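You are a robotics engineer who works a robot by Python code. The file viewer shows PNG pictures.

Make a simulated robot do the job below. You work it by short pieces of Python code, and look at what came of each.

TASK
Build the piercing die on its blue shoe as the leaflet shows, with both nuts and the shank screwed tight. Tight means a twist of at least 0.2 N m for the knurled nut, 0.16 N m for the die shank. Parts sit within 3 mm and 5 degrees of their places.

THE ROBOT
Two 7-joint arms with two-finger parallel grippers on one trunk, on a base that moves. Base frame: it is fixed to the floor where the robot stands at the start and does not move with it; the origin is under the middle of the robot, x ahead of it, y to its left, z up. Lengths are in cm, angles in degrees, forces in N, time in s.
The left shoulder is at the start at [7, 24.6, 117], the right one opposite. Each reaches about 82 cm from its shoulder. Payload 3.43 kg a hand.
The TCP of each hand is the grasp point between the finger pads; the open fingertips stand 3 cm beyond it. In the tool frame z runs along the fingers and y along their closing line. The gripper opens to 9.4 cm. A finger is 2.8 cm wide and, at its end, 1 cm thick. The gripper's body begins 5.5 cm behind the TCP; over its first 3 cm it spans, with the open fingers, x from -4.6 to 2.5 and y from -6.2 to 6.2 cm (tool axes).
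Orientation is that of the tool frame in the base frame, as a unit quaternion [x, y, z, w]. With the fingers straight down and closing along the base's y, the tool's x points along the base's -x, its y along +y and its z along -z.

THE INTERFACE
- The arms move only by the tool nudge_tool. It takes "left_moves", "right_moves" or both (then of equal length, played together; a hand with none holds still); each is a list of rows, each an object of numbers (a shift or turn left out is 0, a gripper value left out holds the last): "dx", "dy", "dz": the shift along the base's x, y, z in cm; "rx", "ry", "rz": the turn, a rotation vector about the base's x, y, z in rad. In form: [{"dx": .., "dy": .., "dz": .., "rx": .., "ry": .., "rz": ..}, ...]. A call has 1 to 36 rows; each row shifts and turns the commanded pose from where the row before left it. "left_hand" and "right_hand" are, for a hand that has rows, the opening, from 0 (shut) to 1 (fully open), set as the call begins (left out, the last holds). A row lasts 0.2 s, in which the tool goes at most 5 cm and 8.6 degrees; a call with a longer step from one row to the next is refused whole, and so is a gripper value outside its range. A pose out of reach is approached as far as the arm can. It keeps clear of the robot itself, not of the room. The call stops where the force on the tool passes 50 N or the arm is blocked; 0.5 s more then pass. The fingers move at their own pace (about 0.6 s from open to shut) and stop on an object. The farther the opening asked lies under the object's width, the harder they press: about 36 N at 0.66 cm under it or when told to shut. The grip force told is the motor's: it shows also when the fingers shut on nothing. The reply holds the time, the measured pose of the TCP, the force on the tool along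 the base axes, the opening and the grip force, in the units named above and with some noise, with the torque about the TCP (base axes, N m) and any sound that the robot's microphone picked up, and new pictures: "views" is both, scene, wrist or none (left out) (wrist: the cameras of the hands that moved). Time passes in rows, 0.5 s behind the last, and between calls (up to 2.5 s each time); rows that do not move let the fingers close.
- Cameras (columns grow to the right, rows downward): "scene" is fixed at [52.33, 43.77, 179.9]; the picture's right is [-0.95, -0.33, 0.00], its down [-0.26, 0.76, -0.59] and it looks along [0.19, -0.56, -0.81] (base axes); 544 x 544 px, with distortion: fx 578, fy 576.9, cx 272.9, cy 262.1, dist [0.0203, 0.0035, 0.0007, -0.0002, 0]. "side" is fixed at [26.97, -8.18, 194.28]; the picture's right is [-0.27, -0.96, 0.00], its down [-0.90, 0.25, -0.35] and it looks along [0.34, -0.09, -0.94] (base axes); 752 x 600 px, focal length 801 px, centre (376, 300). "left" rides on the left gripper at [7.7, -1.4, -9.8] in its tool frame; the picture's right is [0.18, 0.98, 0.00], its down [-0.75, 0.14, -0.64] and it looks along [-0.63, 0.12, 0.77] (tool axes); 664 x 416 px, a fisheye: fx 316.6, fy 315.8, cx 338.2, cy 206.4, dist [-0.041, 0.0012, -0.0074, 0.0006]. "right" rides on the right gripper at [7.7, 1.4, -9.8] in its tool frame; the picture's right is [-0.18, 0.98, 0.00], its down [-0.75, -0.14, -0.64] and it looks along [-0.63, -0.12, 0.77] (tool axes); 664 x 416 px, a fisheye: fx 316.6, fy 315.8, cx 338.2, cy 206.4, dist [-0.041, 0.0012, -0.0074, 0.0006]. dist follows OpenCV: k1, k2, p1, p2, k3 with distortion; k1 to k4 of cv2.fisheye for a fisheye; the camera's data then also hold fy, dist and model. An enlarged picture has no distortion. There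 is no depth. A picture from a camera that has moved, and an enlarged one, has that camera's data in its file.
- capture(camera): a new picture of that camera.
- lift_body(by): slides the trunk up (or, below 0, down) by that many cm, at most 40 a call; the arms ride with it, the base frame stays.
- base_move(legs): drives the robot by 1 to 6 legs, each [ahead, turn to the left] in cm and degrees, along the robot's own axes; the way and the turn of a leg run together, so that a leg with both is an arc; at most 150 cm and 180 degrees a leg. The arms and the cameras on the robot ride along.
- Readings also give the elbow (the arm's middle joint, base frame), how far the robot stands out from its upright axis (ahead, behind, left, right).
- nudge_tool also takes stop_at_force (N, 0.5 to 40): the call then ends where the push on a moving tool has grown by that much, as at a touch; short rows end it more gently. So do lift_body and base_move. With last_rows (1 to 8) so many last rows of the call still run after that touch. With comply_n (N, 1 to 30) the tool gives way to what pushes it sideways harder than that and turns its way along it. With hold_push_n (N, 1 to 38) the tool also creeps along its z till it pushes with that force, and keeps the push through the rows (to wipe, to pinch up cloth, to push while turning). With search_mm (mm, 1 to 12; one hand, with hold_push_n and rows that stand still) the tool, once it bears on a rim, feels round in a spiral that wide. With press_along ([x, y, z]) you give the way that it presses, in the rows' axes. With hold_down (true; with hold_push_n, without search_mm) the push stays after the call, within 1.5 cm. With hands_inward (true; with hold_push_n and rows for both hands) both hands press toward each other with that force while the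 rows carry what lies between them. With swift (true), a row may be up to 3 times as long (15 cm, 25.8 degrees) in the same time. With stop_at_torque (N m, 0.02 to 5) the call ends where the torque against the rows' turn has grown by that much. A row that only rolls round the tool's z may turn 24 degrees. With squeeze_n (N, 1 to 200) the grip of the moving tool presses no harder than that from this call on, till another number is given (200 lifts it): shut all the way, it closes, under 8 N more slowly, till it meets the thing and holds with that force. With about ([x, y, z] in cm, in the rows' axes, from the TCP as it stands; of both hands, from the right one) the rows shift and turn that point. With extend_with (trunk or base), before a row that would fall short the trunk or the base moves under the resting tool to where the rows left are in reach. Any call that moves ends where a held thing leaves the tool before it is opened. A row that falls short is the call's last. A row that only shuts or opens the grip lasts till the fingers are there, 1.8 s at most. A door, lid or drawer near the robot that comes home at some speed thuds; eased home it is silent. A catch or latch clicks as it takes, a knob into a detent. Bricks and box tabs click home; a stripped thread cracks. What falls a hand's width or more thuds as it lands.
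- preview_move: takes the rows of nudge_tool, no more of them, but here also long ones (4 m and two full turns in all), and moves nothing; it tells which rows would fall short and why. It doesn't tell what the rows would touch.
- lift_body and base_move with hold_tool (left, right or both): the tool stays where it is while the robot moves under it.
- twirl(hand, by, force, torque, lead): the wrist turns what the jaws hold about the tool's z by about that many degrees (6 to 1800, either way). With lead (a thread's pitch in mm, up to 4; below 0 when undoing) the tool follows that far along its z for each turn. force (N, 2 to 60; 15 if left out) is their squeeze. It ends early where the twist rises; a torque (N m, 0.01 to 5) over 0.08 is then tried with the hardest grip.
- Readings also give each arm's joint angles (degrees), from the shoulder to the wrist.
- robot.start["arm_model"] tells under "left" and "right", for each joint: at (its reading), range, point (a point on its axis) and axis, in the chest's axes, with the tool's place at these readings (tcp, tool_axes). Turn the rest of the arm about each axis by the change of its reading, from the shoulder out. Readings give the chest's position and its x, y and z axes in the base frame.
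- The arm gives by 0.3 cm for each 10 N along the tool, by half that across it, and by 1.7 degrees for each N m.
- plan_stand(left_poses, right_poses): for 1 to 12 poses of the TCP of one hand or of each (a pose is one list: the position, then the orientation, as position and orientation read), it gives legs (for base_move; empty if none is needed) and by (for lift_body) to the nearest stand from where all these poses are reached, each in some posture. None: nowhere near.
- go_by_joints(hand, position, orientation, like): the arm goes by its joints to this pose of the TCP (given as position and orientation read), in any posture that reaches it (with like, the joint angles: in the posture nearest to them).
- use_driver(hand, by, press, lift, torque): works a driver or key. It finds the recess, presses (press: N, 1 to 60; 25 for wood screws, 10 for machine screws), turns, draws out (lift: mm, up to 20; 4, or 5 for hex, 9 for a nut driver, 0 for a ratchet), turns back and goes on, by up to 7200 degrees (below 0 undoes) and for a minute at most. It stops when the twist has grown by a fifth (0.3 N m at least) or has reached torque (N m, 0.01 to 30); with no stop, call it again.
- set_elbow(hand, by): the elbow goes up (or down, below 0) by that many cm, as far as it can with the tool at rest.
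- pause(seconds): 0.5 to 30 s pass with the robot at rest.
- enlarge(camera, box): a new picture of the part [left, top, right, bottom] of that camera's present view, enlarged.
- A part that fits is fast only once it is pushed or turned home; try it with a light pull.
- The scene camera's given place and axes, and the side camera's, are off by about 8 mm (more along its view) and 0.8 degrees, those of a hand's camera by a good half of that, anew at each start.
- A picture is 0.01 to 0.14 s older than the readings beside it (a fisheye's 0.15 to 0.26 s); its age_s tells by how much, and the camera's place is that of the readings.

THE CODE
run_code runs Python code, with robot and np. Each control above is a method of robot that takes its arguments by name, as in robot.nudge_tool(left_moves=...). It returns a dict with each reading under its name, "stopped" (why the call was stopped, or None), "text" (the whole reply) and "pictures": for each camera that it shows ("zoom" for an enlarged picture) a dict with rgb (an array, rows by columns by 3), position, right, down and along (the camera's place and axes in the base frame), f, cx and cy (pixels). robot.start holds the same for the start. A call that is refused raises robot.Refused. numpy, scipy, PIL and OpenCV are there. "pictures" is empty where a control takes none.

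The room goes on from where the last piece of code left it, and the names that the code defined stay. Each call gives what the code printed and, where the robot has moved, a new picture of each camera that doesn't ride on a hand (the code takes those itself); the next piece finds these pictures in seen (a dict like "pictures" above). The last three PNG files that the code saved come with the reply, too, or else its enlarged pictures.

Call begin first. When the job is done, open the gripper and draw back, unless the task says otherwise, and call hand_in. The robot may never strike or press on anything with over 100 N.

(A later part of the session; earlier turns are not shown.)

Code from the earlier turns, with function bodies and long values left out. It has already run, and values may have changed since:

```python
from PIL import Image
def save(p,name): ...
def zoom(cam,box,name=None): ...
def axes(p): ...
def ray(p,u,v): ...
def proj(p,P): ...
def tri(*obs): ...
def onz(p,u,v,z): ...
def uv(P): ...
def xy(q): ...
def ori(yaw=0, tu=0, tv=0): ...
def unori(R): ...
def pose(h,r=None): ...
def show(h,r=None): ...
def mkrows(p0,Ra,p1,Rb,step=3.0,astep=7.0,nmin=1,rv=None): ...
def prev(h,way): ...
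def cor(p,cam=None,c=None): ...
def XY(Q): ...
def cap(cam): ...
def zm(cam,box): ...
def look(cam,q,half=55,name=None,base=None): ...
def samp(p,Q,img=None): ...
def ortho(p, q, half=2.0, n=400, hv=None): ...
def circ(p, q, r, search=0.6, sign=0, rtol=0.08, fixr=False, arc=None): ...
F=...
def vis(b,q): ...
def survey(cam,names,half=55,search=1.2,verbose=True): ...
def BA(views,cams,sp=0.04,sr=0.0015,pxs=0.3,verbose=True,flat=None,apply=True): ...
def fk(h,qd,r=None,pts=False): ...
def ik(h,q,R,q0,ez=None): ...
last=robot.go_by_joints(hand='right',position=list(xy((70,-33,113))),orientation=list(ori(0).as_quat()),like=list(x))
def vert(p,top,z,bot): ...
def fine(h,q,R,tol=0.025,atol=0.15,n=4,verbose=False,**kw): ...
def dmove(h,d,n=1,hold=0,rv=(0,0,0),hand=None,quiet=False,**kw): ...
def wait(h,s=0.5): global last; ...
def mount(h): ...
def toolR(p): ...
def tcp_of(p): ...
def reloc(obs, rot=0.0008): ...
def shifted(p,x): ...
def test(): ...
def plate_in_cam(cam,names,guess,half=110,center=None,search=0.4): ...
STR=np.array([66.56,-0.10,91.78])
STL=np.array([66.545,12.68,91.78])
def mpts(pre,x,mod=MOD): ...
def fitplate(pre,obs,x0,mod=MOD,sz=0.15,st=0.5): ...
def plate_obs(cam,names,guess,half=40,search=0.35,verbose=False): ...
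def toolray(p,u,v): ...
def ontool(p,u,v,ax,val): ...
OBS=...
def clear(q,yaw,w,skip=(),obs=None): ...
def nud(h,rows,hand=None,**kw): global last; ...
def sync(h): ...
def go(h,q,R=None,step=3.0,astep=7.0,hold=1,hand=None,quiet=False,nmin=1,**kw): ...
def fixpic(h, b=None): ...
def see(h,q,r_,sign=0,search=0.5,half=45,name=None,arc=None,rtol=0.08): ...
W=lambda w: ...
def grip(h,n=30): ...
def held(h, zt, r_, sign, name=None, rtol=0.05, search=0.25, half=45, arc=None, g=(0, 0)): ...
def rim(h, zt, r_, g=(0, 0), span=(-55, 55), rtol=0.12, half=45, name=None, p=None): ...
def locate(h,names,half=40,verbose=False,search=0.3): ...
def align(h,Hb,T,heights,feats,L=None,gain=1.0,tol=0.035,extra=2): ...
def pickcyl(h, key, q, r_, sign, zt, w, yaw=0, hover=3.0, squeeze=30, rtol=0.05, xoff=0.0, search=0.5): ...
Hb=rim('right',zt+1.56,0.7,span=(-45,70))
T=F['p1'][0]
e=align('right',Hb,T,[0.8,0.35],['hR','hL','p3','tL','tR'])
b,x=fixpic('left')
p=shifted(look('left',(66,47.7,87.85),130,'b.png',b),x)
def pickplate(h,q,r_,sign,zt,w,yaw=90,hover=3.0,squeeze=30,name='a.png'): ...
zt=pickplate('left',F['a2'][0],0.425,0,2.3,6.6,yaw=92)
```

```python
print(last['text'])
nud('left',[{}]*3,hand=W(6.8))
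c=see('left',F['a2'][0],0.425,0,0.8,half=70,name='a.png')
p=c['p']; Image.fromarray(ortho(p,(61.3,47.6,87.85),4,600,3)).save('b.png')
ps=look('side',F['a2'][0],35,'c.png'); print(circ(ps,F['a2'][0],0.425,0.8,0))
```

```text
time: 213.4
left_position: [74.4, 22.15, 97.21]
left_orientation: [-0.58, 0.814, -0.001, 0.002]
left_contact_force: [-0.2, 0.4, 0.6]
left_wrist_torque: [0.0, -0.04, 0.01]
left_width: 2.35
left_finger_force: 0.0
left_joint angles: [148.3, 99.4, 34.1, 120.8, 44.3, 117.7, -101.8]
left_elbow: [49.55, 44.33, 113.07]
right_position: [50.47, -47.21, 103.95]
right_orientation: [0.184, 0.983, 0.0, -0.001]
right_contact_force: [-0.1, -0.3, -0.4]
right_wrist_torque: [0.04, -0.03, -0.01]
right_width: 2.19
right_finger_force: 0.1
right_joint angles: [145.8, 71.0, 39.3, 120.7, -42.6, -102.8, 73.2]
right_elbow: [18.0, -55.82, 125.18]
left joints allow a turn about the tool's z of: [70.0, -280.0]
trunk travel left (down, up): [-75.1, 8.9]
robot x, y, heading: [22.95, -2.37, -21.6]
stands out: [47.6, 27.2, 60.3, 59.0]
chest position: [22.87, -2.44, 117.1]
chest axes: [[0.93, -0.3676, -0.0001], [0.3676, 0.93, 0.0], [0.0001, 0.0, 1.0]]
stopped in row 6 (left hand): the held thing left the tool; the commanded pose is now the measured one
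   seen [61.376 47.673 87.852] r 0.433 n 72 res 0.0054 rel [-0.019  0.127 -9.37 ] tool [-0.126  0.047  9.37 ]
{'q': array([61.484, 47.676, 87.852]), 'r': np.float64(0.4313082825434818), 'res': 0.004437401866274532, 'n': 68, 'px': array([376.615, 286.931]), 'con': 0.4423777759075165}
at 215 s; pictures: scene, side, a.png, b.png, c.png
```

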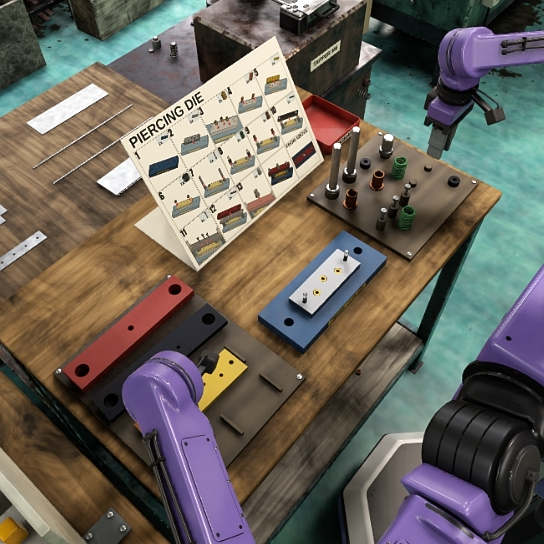

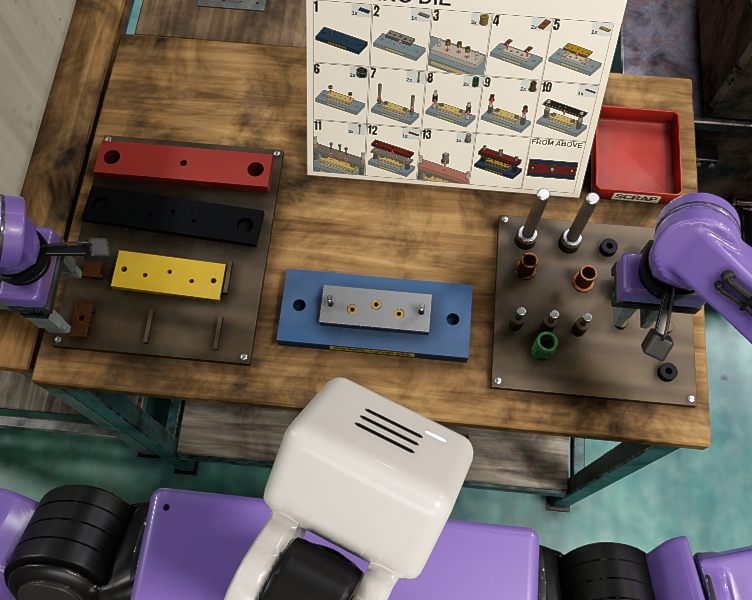

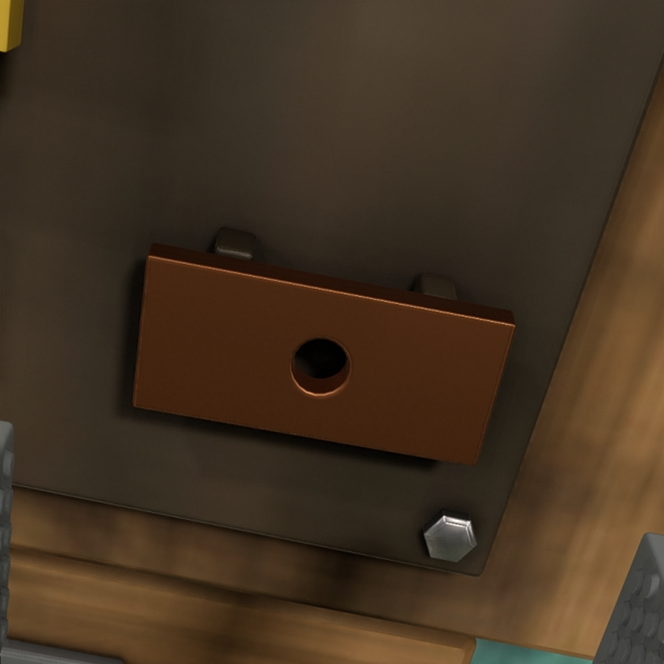

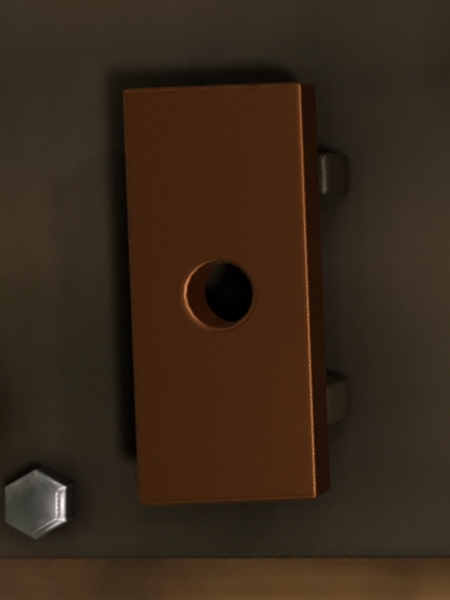

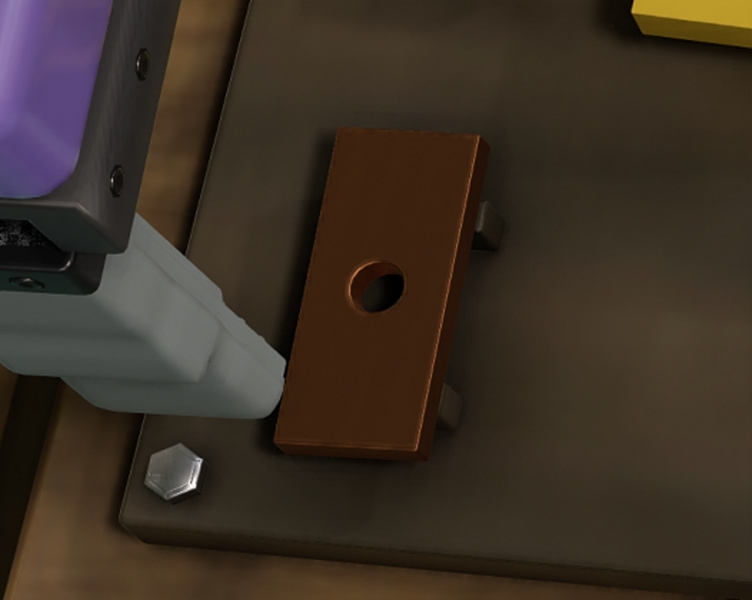

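```python
sync('left')
zt=pickplate('left',[61.48,47.67,87.85],0.43,0,1.7,6.6,yaw=92,squeeze=25)
r=dmove('left',(0,0,0.6),n=3,hold=4)
H=held('left',zt,0.43,0,name='b.png',half=90)
```

```text
left uvz [61.41  47.717 92.76 ] ypr [92.14 -0.03 -0.25] F [-0.3  0.2 -0.2] T [ 0.   -0.01  0.  ] w 6.61 gf 0.1 stop None
[147.3, 99.7, 27.4, 119.7, 45.4, 108.0, -97.2] [ 29.718  59.268 112.74 ]
   seen [61.455 47.69  87.85 ] r 0.433 n 69 res 0.0046 rel [-0.001  0.011 -4.806] tool [-0.009  0.031  4.806]
left uvz [61.303 47.718 89.46 ] ypr [92.14 -0.03 -0.25] F [ 0.5  0.5 -0.4] T [ 0.02  0.02 -0.01] w 6.61 gf 0.0 stop None
   seen [61.462 47.586 87.85 ] r 0.432 n 71 res 0.0036 rel [ 0.142 -0.124 -1.649] tool [ 0.13  -0.129  1.65 ]
left uvz [61.316 47.712 89.45 ] ypr [92.14 -0.03 -0.25] F [-0.2  0.6  0.4] T [ 0.   -0.01  0.01] w 5.56 gf 21.0 stop None
left uvz [61.434 47.683 90.21 ] ypr [92.14 -0.03 -0.25] F [ 0.2  1.1 -0.2] T [ 0.01 -0.03 -0.03] w 5.56 gf 21.5 stop None
   held [ 0.119 -0.033  1.65 ] r 0.429 n 70 res 0.0044
at 223 s; pictures: scene, side, a.png, b.png
```

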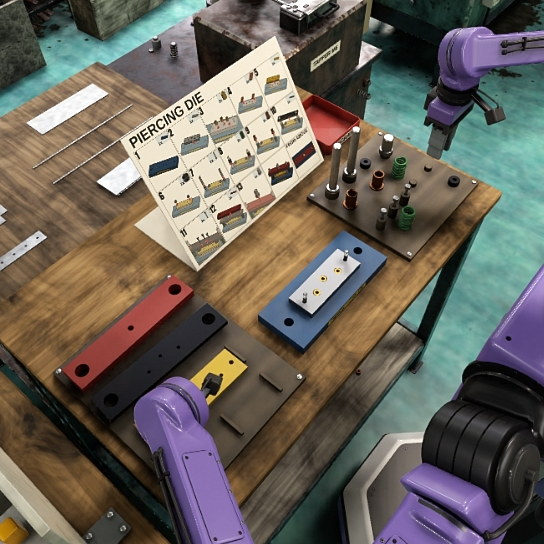

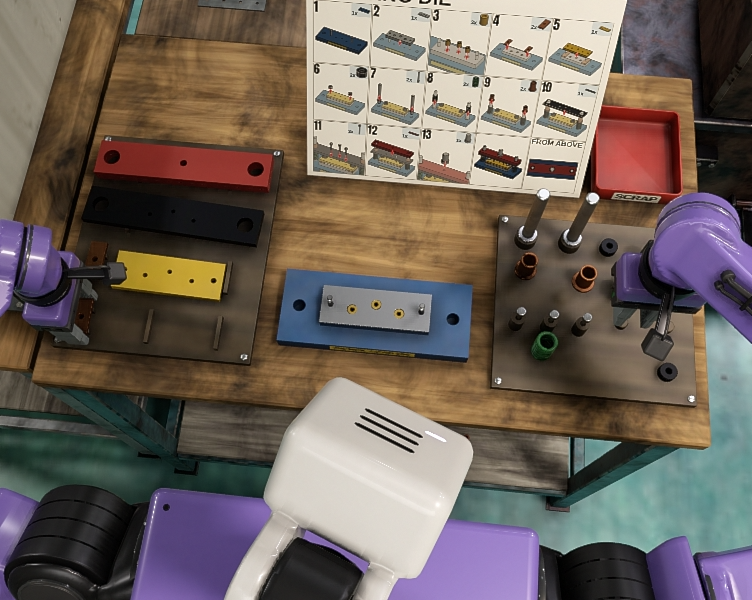

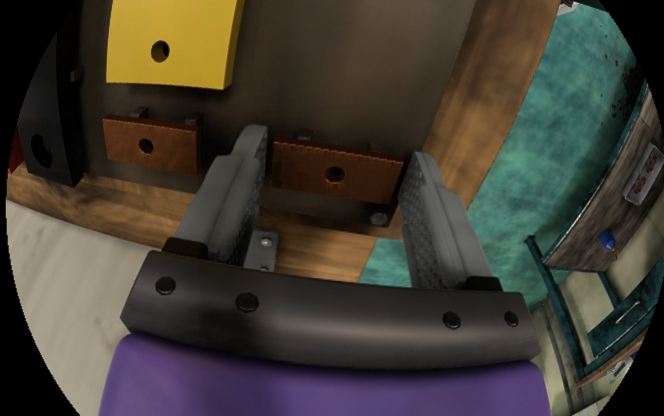

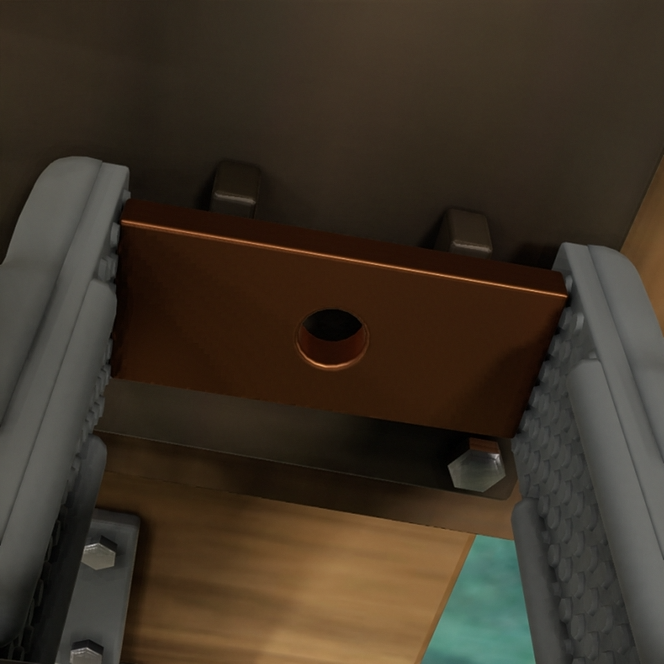

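```python
for i in '123':
    q=F['p'+i][0]; c=circ(look('side',q,35),q,0.66,0.1,-1,rtol=0.03); F['c'+i]=[c['q'],0.66,-1]; print(c['q'],c['r'],c['n'],c['res'])
dmove('left',(0,0,7),n=6)
go('left',(STR[0],STR[1],97.2),ori(90),step=2.5); print(last['left_joint angles'],uv(last['left_elbow']))
go('left',(STR[0],STR[1]+0.1,95.8),ori(90),hold=2)
H=held('left',zt,0.43,0); Hb=H+[0,0,0.6]
L=locate('left',['hR','tR','c2','c3'],verbose=True); print(uv(xy(L[0])+L[1].apply(Hb))-STR)
save(cap('left'),'a.png')
```

```text
[66.061  2.968 89.136] 0.6738549192788224 52 0.004349507607957437
[67.086  6.284 89.136] 0.688866974974274 50 0.003177611105800615
[66.061  9.562 89.136] 0.6683756106283348 62 0.0038536345965758945
left uvz [61.371 47.626 97.24 ] ypr [92.14 -0.03 -0.25] F [ 0.5  1.1 -0.9] T [0.03 0.   0.  ] w 5.56 gf 21.6 stop None
left uvz [66.601 -0.177 97.17 ] ypr [89.69  0.09 -0.06] F [-0.4  0.6 -0.2] T [-0.02  0.03 -0.02] w 5.56 gf 21.8 stop None
[111.6, 4.8, 66.2, 90.2, 89.2, 82.7, -37.1] [ 56.789  30.264 126.97 ]
left uvz [66.621 -0.062 95.78 ] ypr [89.6   0.19 -0.13] F [-0.5  0.5 -0.7] T [-0.02  0.    0.03] w 5.56 gf 21.4 stop None
   held [ 0.103 -0.025  1.65 ] r 0.442 n 69 res 0.0047
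    hR (array([-0.109, -0.087,  0.   ]), np.float64(0.916), 72, 0.0033) 
    tR (array([-0.199, -0.244,  0.   ]), np.float64(0.311), 35, 0.0075) BAD
    c2 (array([-0.077, -0.061,  0.   ]), np.float64(0.666), 65, 0.0016) 
    c3 (array([-0.123, -0.081,  0.   ]), np.float64(0.664), 62, 0.0029) 
   located [66.77  -0.016 95.731] [89.64  0.38 -0.03] ['hR', 'c2', 'c3'] maxres 4.17 shift [ 0.093  0.048 -0.06 ]
[ 0.236 -0.004  1.641]
at 230 s; pictures: scene, side, a.png
```

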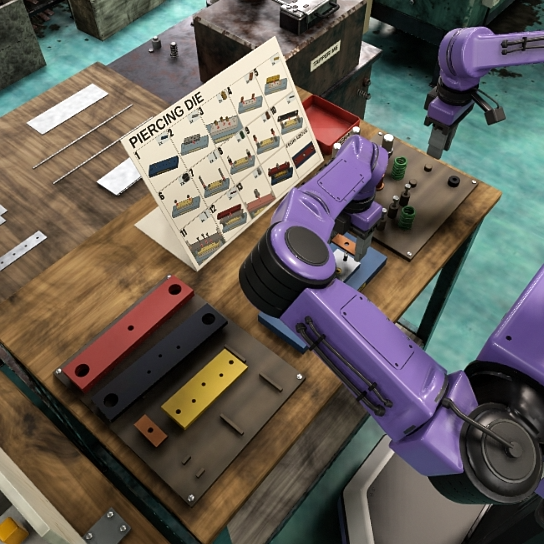

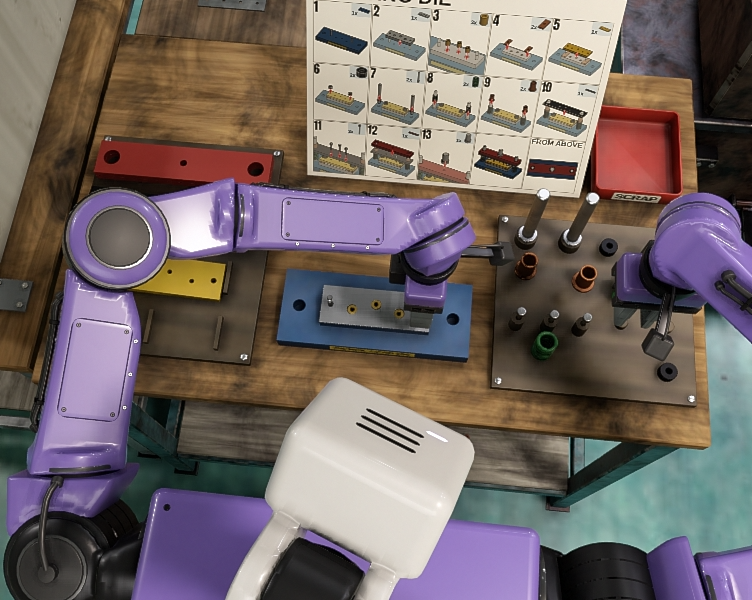

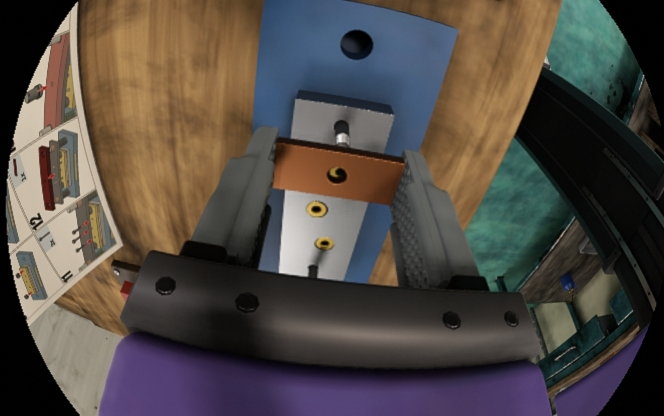

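```python
dmove('left',(0,0,0),rv=(0,0,0.4),quiet=True)
e=align('left',Hb,STR,[0.8,0.35],['hR','c2','c3'])
q=STR+e+[0,0,0.6]; c=circ(look('scene',q,35,'a.png'),q,0.43,0.3,0); print('scene',c['q']-STR,c['r'],c['n'])
r=dmove('left',(-0.5*e[0],-0.5*e[1],-e[2]-0.8),n=8,hold=2,stop_at_force=4)
p=look('left',STR,70,'b.png')
```

```text
located [66.744 -0.06  95.708] [89.98  0.31  0.01] ['hR', 'c2', 'c3'] maxres 4.02 shift [ 0.035 -0.019 -0.084]
  offset [ 0.209 -0.051  1.618]
   located [66.541  0.006 95.048] [90.15  0.37  0.1 ] ['hR', 'c2', 'c3'] maxres 4.39 shift [ 0.012 -0.009 -0.026]
  offset [0.003 0.017 0.957]
   located [66.488  0.029 94.448] [90.13  0.39 -0.04] ['hR', 'c2', 'c3'] maxres 4.35 shift [ 0.053 -0.059 -0.04 ]
  offset [-0.045  0.041  0.358]
   located [66.506  0.028 94.339] [90.16  0.36 -0.06] ['hR', 'c2', 'c3'] maxres 4.51 shift [ 0.062 -0.059 -0.102]
  offset [-0.026  0.038  0.248]
   located [66.533  0.002 94.247] [90.14  0.36  0.01] ['hR', 'c2', 'c3'] maxres 4.58 shift [ 0.014 -0.079 -0.005]
  offset [-0.001  0.012  0.157]
scene [-0.036  0.113  0.757] 0.4380455684750606 69
left uvz [66.584 -0.077 93.27 ] ypr [90.17  0.22  0.12] F [-0.1 -1.  -0.8] T [0.01 0.   0.04] w 5.56 gf 21.4 stop None
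at 236 s; pictures: scene, side, a.png, b.png
```

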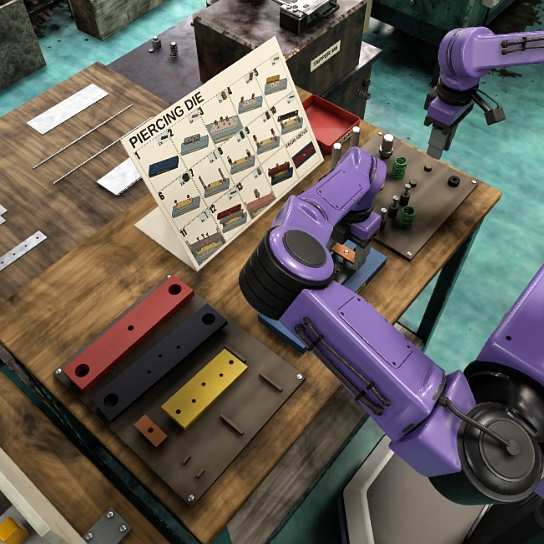

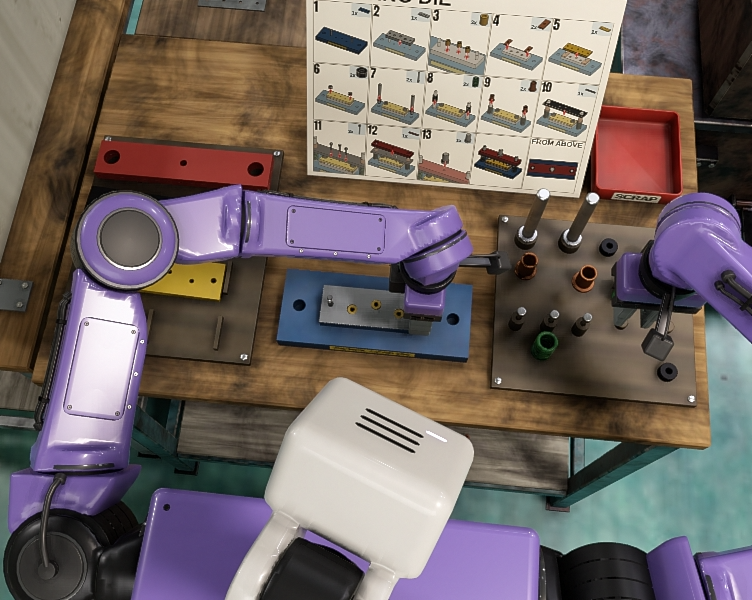

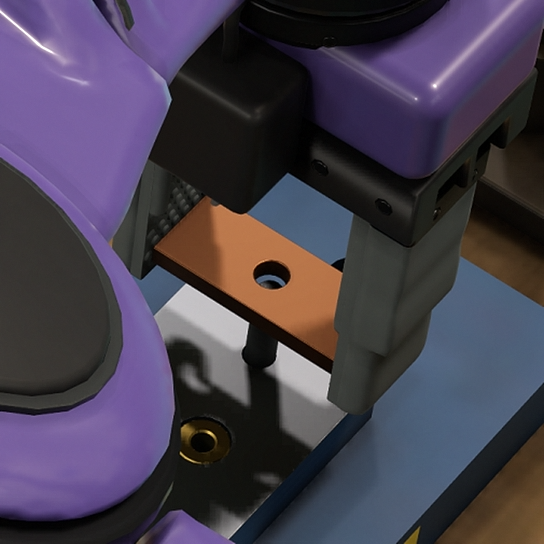

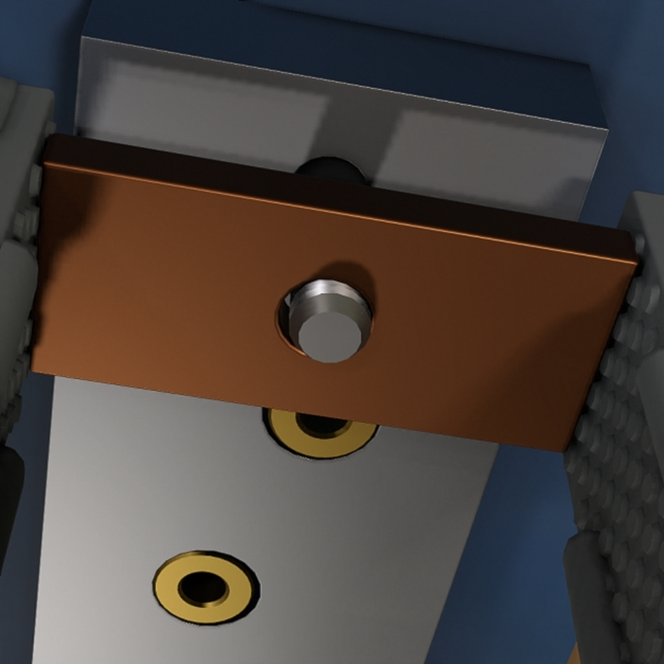

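```python
r=dmove('left',(0,0,-1.85),n=14,hold=2,stop_at_force=4)
p=look('left',STR-[0,0,2],70,'b.png')
```

```text
>> stopped in row 12 (left hand): the force on the tool changed by as much as was asked; the commanded pose now lies on the row's line, as far along as the tool got
left uvz [66.48  -0.031 92.24 ] ypr [90.17  0.22  0.12] F [-0.5  0.1  0.6] T [-0.02 -0.05  0.01] w 5.56 gf 21.2 stop stopped in row 12 (left hand): the force on the tool changed by as much as was asked; the commanded pose now lies on the row's line, as far along as the tool got
at 239 s; pictures: scene, side, b.png
```

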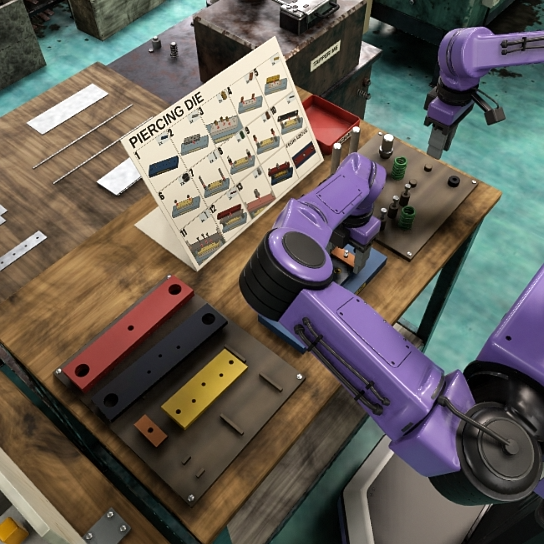

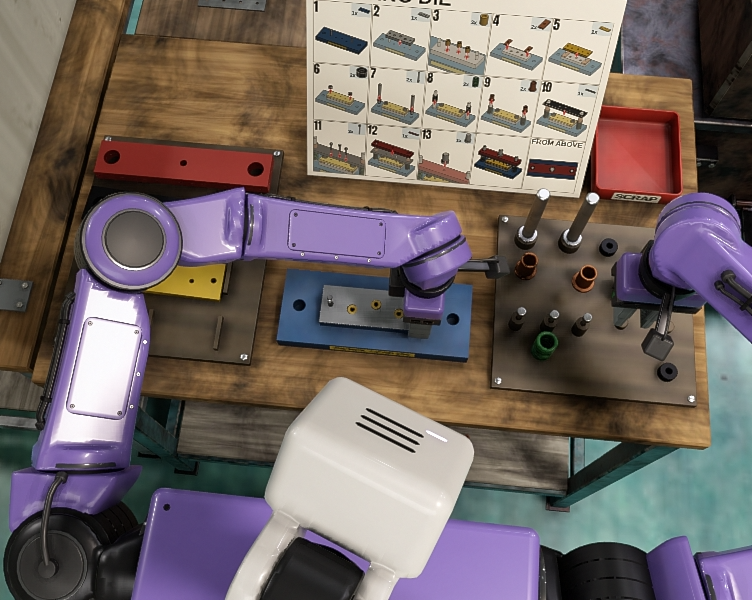

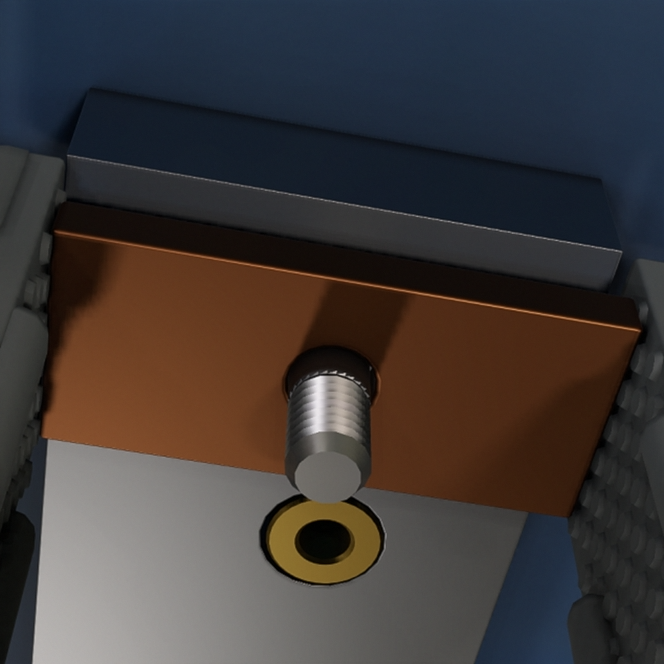

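```python
nud('left',[{}]*4,hand=W(6.1)); show('left')
p=look('left',STR-[0,0,2],70,'b.png')
dmove('left',(0,0,5),n=4,hold=1)
b,x=fixpic('left'); p=shifted(look('left',STR-[0,0,2],80,None,b),x)
Image.fromarray(ortho(p,(66.56,-0.1,89.74),4,600,3)).save('c.png')
```

```text
left uvz [66.467 -0.025 92.19 ] ypr [90.17 -0.25  0.45] F [-0.5  0.   0.9] T [ 0.04  0.01 -0.03] w 6.14 gf 0.1 stop None
left uvz [66.375  0.046 96.99 ] ypr [90.1  -0.22  0.29] F [-0.7  1.1  0.5] T [ 0.02 -0.02  0.02] w 6.14 gf 0.1 stop None
at 242 s; pictures: scene, side, b.png, c.png
```

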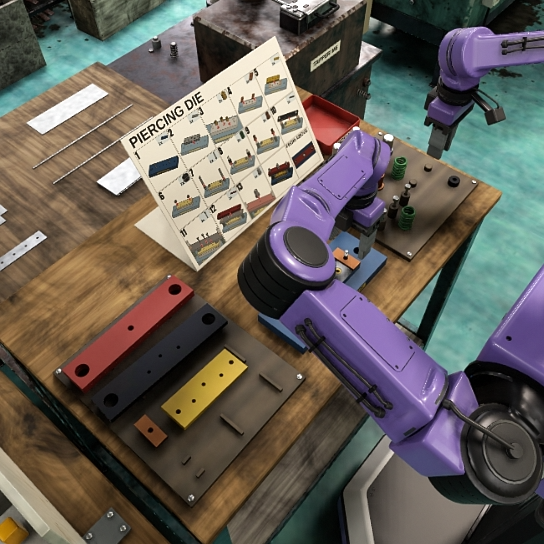

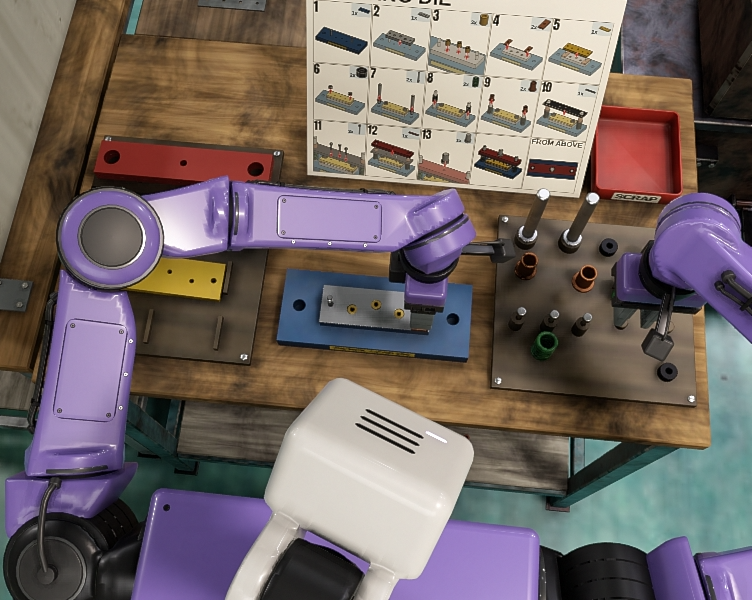

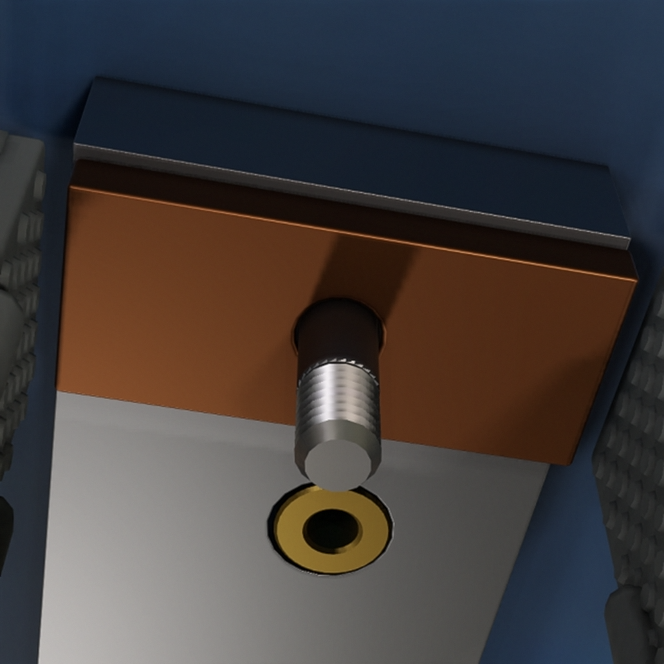

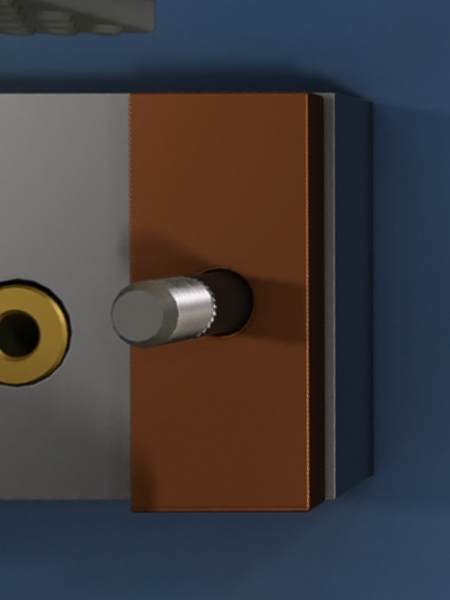

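```python
go('left',(70.6,47.8,97),ori(88.5),hand=W(6.6))
zt=pickplate('left',F['a1'][0],0.43,0,1.8,6.6,yaw=88.5,squeeze=25)
r=dmove('left',(0,0,0.6),n=3,hold=4)
H=held('left',zt,0.43,0,name='b.png',half=90)
```

```text
left uvz [70.666 47.885 96.88 ] ypr [88.77 -0.07 -0.09] F [-0.7 -0.3  1. ] T [-0.03  0.01  0.03] w 6.6 gf 0.2 stop None
left uvz [70.82  47.848 92.56 ] ypr [88.77 -0.23 -0.12] F [ 0.2  0.7 -0.3] T [ 0.    0.04 -0.01] w 6.6 gf 0.0 stop None
[128.5, 69.4, 34.8, 98.9, 76.6, 82.9, -93.5] [ 40.198  56.972 122.48 ]
   seen [70.593 47.838 87.853] r 0.434 n 69 res 0.0034 rel [-0.154 -0.008 -4.708] tool [-0.006  0.161  4.708]
left uvz [70.546 47.753 89.63 ] ypr [88.77 -0.23 -0.12] F [ 0.1  0.6 -0.1] T [-0.01  0.01  0.  ] w 6.6 gf 0.1 stop None
   seen [70.716 47.818 87.853] r 0.432 n 71 res 0.0047 rel [ 0.133  0.062 -1.768] tool [-0.069 -0.129  1.768]
left uvz [70.57  47.773 89.74 ] ypr [88.77 -0.23 -0.12] F [-0.3 -0.   0.2] T [-0.02  0.    0.  ] w 5.57 gf 21.9 stop None
left uvz [70.502 47.811 90.21 ] ypr [88.77 -0.23 -0.12] F [-0.7 -0.3 -0.8] T [0.02 0.01 0.  ] w 5.57 gf 21.1 stop None
   held [-0.04  -0.033  1.768] r 0.427 n 71 res 0.004
at 253 s; pictures: scene, side, a.png, b.png
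```

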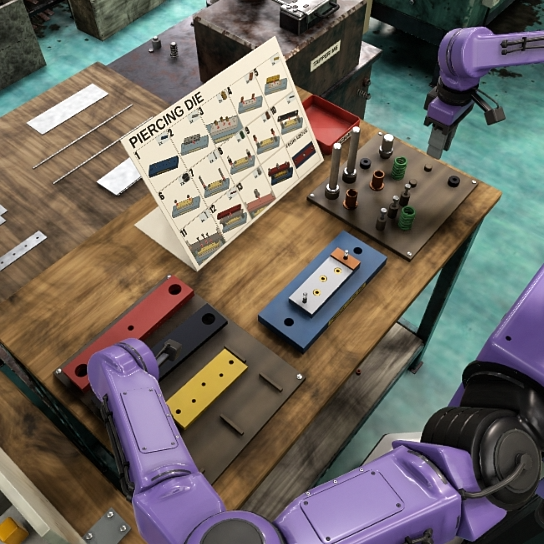

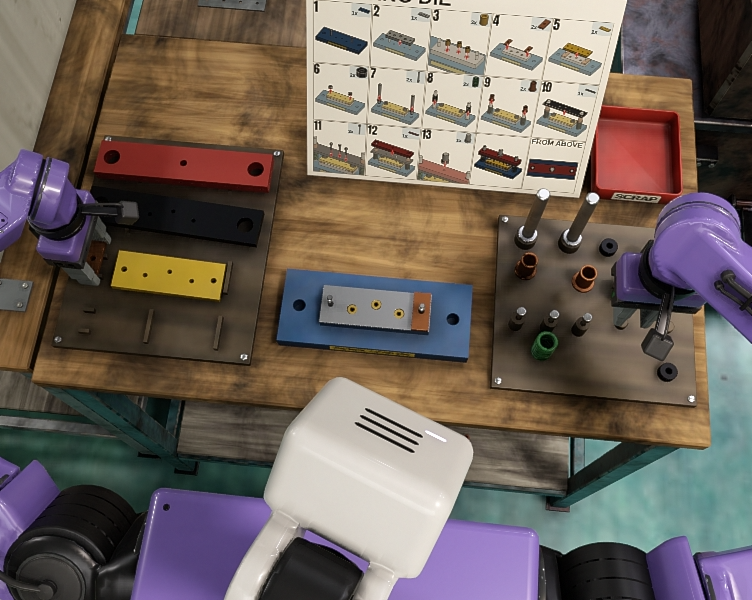

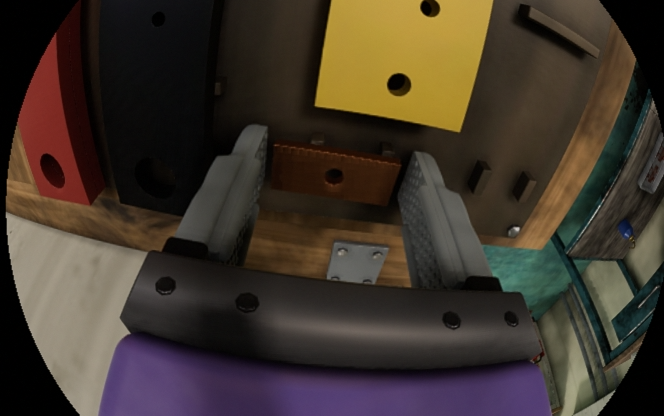

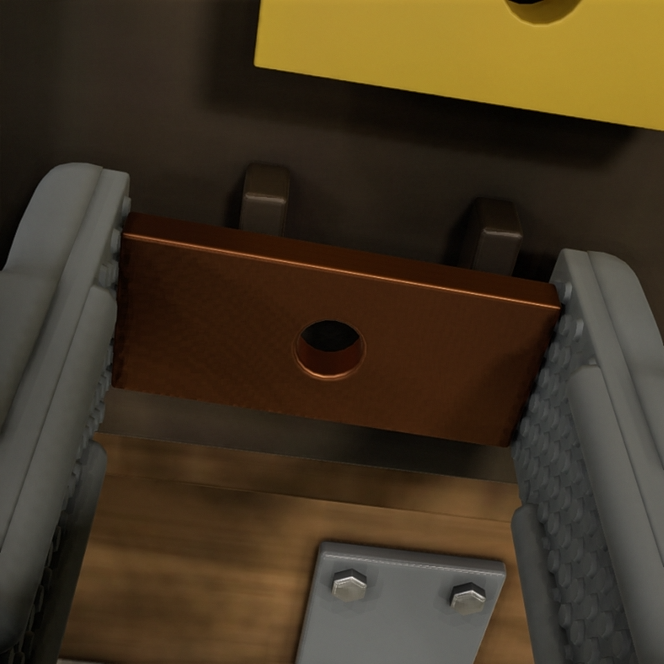

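```python
F['c2'][0]=F['c2'][0]+[0.035,0.025,0]; F['c3'][0]=F['c3'][0]+[-0.01,0.005,0]
dmove('left',(0,0,7),n=6)
go('left',(STL[0],STL[1],97.2),ori(90.1),step=2.5)
go('left',(STL[0],STL[1],95.8),ori(90.1),hold=2)
H=held('left',zt,0.43,0); Hb=H+[0,0,0.6]
e=align('left',Hb,STL,[0.8,0.35],['hL','c2','c3'])
r=dmove('left',(-0.5*e[0],-0.5*e[1]-0.03,-e[2]-0.8),n=8,hold=2,stop_at_force=4)
if not r['stopped']: r=dmove('left',(0,0,-1.1),n=10,hold=2,stop_at_force=4)
p=look('left',STL-[0,0,1.5],70,'b.png')
```

```text
left uvz [70.378 47.881 97.27 ] ypr [88.77 -0.23 -0.12] F [ 0.5 -0.1 -0.8] T [ 0.01  0.01 -0.03] w 5.57 gf 22.0 stop None
left uvz [66.752 12.709 97.24 ] ypr [89.76 -0.13 -0.19] F [-0.4  0.1  0.3] T [-0.03 -0.    0.02] w 5.57 gf 21.2 stop None
left uvz [66.681 12.725 95.74 ] ypr [90.17  0.29  0.22] F [-0.6 -0.2 -0.3] T [-0.03 -0.   -0.05] w 5.57 gf 22.0 stop None
   held [-0.041 -0.028  1.768] r 0.443 n 69 res 0.0061
   located [66.668 12.576 95.815] [90.63  0.25  0.09] ['c2', 'c3'] maxres 0.28 shift [ 0.088 -0.081  0.027]
  offset [ 0.147 -0.053  1.607]
   located [66.476 12.607 95.093] [90.57  0.31  0.06] ['c2', 'c3'] maxres 0.25 shift [ 0.032 -0.116  0.019]
  offset [-0.044 -0.019  0.885]
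   located [66.393 12.623 94.736] [90.65  0.23  0.1 ] ['c2', 'c3'] maxres 0.25 shift [-0.049  0.001  0.136]
  offset [-0.129 -0.007  0.528]
   located [66.502 12.64  94.574] [90.6   0.34  0.15] ['c2', 'c3'] maxres 0.23 shift [-0.061  0.009  0.017]
  offset [-0.021  0.015  0.366]
left uvz [66.423 12.753 93.39 ] ypr [90.17  0.29  0.22] F [-0.1  0.4 -0.8] T [-0.02  0.02 -0.01] w 5.57 gf 21.7 stop None
left uvz [66.382 12.555 92.22 ] ypr [90.26  0.29  0.22] F [ 0.6 -2.3 -0.3] T [-0.06 -0.   -0.01] w 5.57 gf 22.1 stop None
at 267 s; pictures: scene, side, b.png
```

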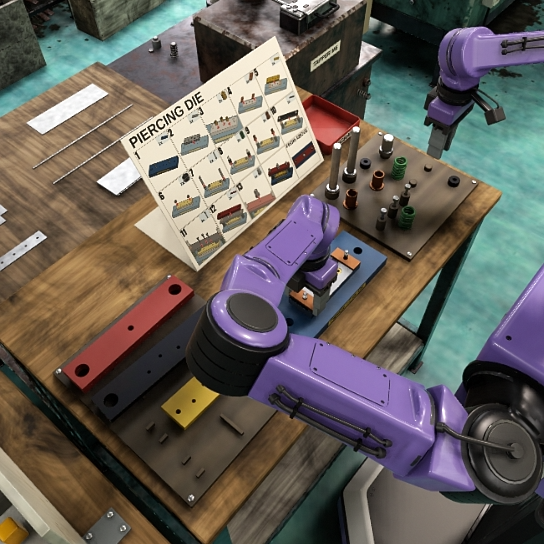

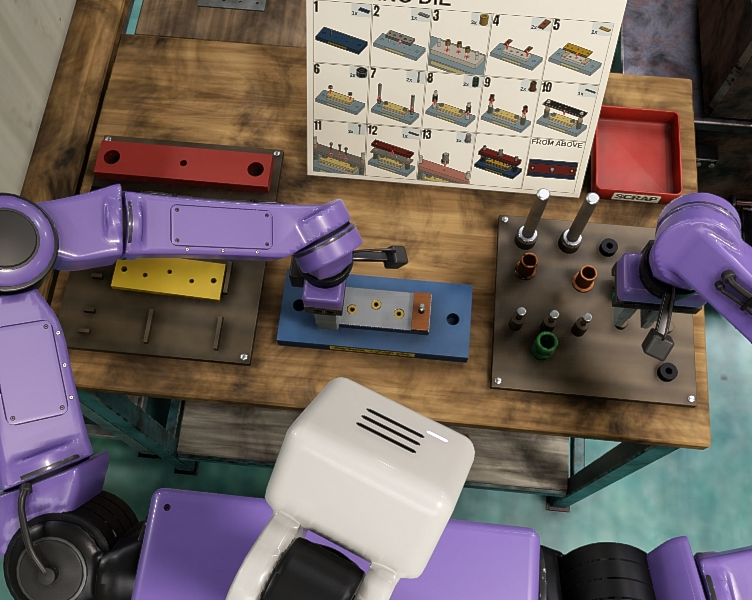

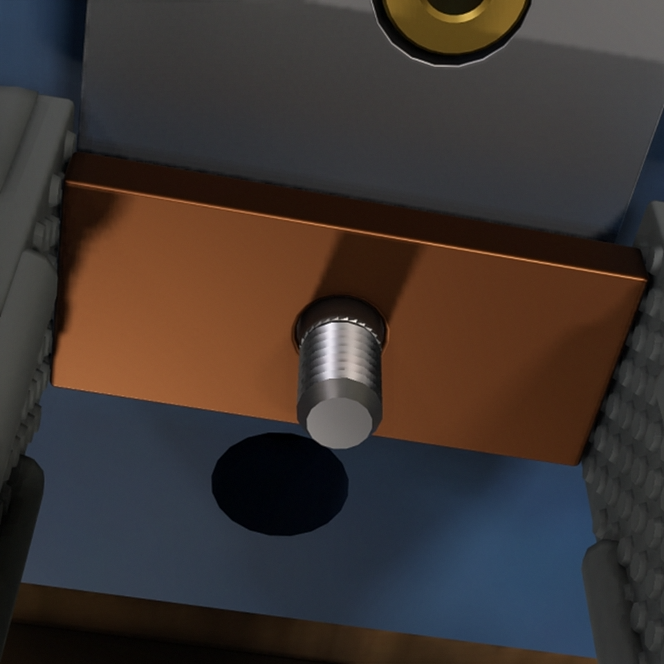

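```python
nud('left',[{}]*4,hand=W(6.1))
dmove('left',(0,0,5),n=4,hold=1)
go('left',(72,36,98),ori(90),hold=2,hand=W(8.5))
p=look('side',(66.5,6.3,89),70,None); Image.fromarray(ortho(p,(66.55,6.29,89.74),4,320,9)).save('a.png')
b,x=fixpic('left'); p=shifted(look('left',(71,37,87.5),100,'b.png',b),x)
Image.fromarray(ortho(p,(71,36,87.25),6,600,7)).save('c.png')
```

```text
left uvz [66.486 12.703 97.39 ] ypr [90.26  0.29  0.22] F [-0.9 -0.   0.9] T [-0.01  0.01  0.01] w 6.05 gf 0.0 stop None
left uvz [71.971 35.81  97.93 ] ypr [90.26 -0.16 -0.03] F [-0.2 -0.2 -0.1] T [-0.   -0.02  0.03] w 8.5 gf 0.1 stop None
at 271 s; pictures: scene, side, a.png, b.png, c.png
```

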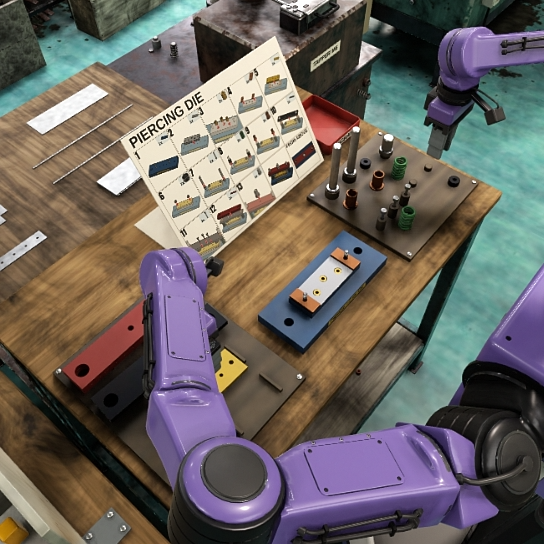

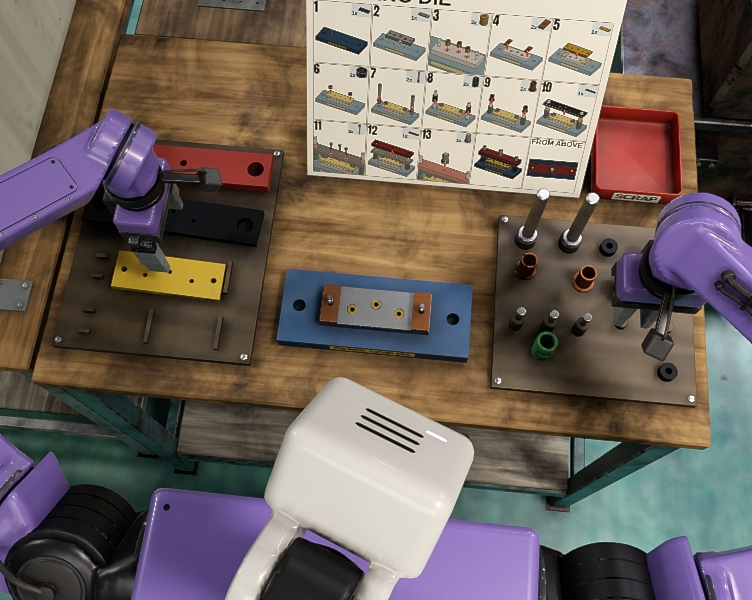

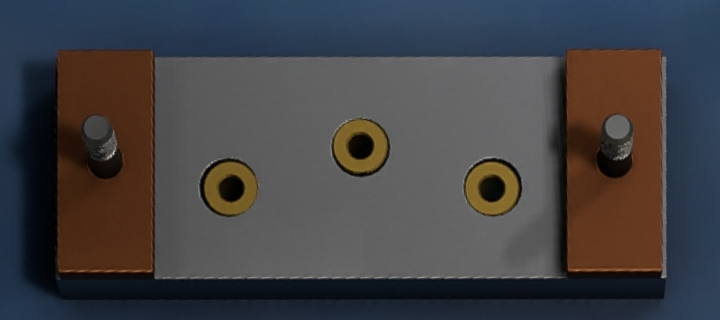

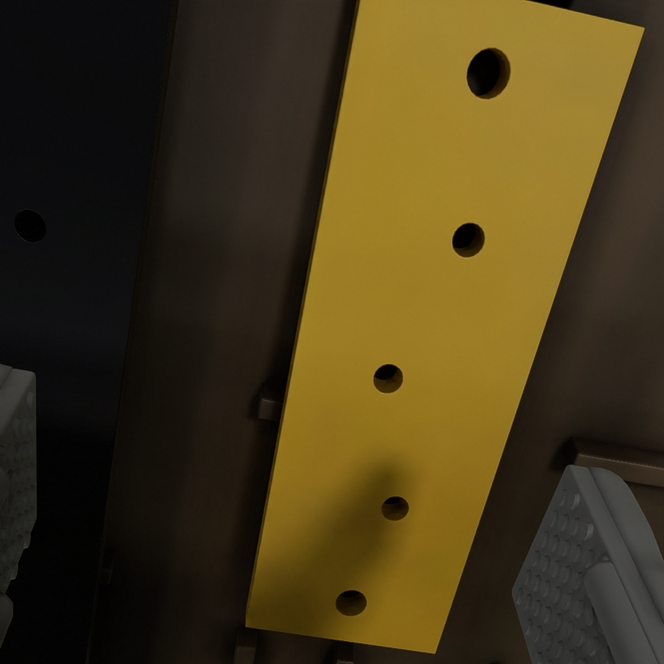

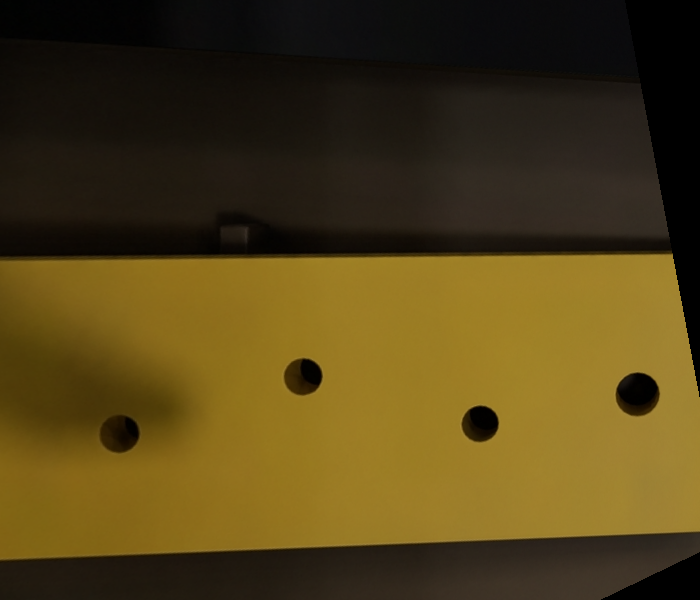

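```python
yc=(F['yR'][0]+F['yL'][0])/2; dv=F['yL'][0]-F['yR'][0]; dv/=np.linalg.norm(dv); tl=np.degrees(np.arcsin(dv[2])); nn=np.array([0,-dv[2],dv[1]]); print(yc,tl)
Ry=ori(90.13,tl,0); tgt=yc+1.75*nn-0.45*dv
go('left',tgt+3*nn,Ry,hold=2,hand=W(6.7),stop_at_force=6)
c=see('left',F['y2'][0],0.355,1); want=F['y2'][0]-tgt
r=dmove('left',c['rel']-want,n=6,hold=2,stop_at_force=4)
c=see('left',F['y2'][0],0.355,1); print(c['rel']-want); save(cap('left'),'a.png')
```

```text
[69.126 36.517 88.087] 6.232908081736973
left uvz [69.127 35.897 92.88 ] ypr [89.98  6.26  0.02] F [ 0.6  0.6 -0.9] T [ 0.01 -0.05  0.01] w 6.69 gf 0.0 stop None
   seen [69.579 36.43  88.096] r 0.361 n 72 res 0.0062 rel [ 0.416  0.667 -4.676] tool [-0.161 -0.413  4.721]
left uvz [69.119 35.723 89.85 ] ypr [89.98  6.26  0.02] F [-0.2 -0.2  0.1] T [-0.03 -0.03  0.01] w 6.69 gf 0.1 stop None
   seen [69.581 36.569 88.096] r 0.369 n 72 res 0.0093 rel [ 0.423  0.878 -1.748] tool [-0.682 -0.42   1.833]
[-0.074  0.246 -0.065]
at 276 s; pictures: scene, side, a.png
```

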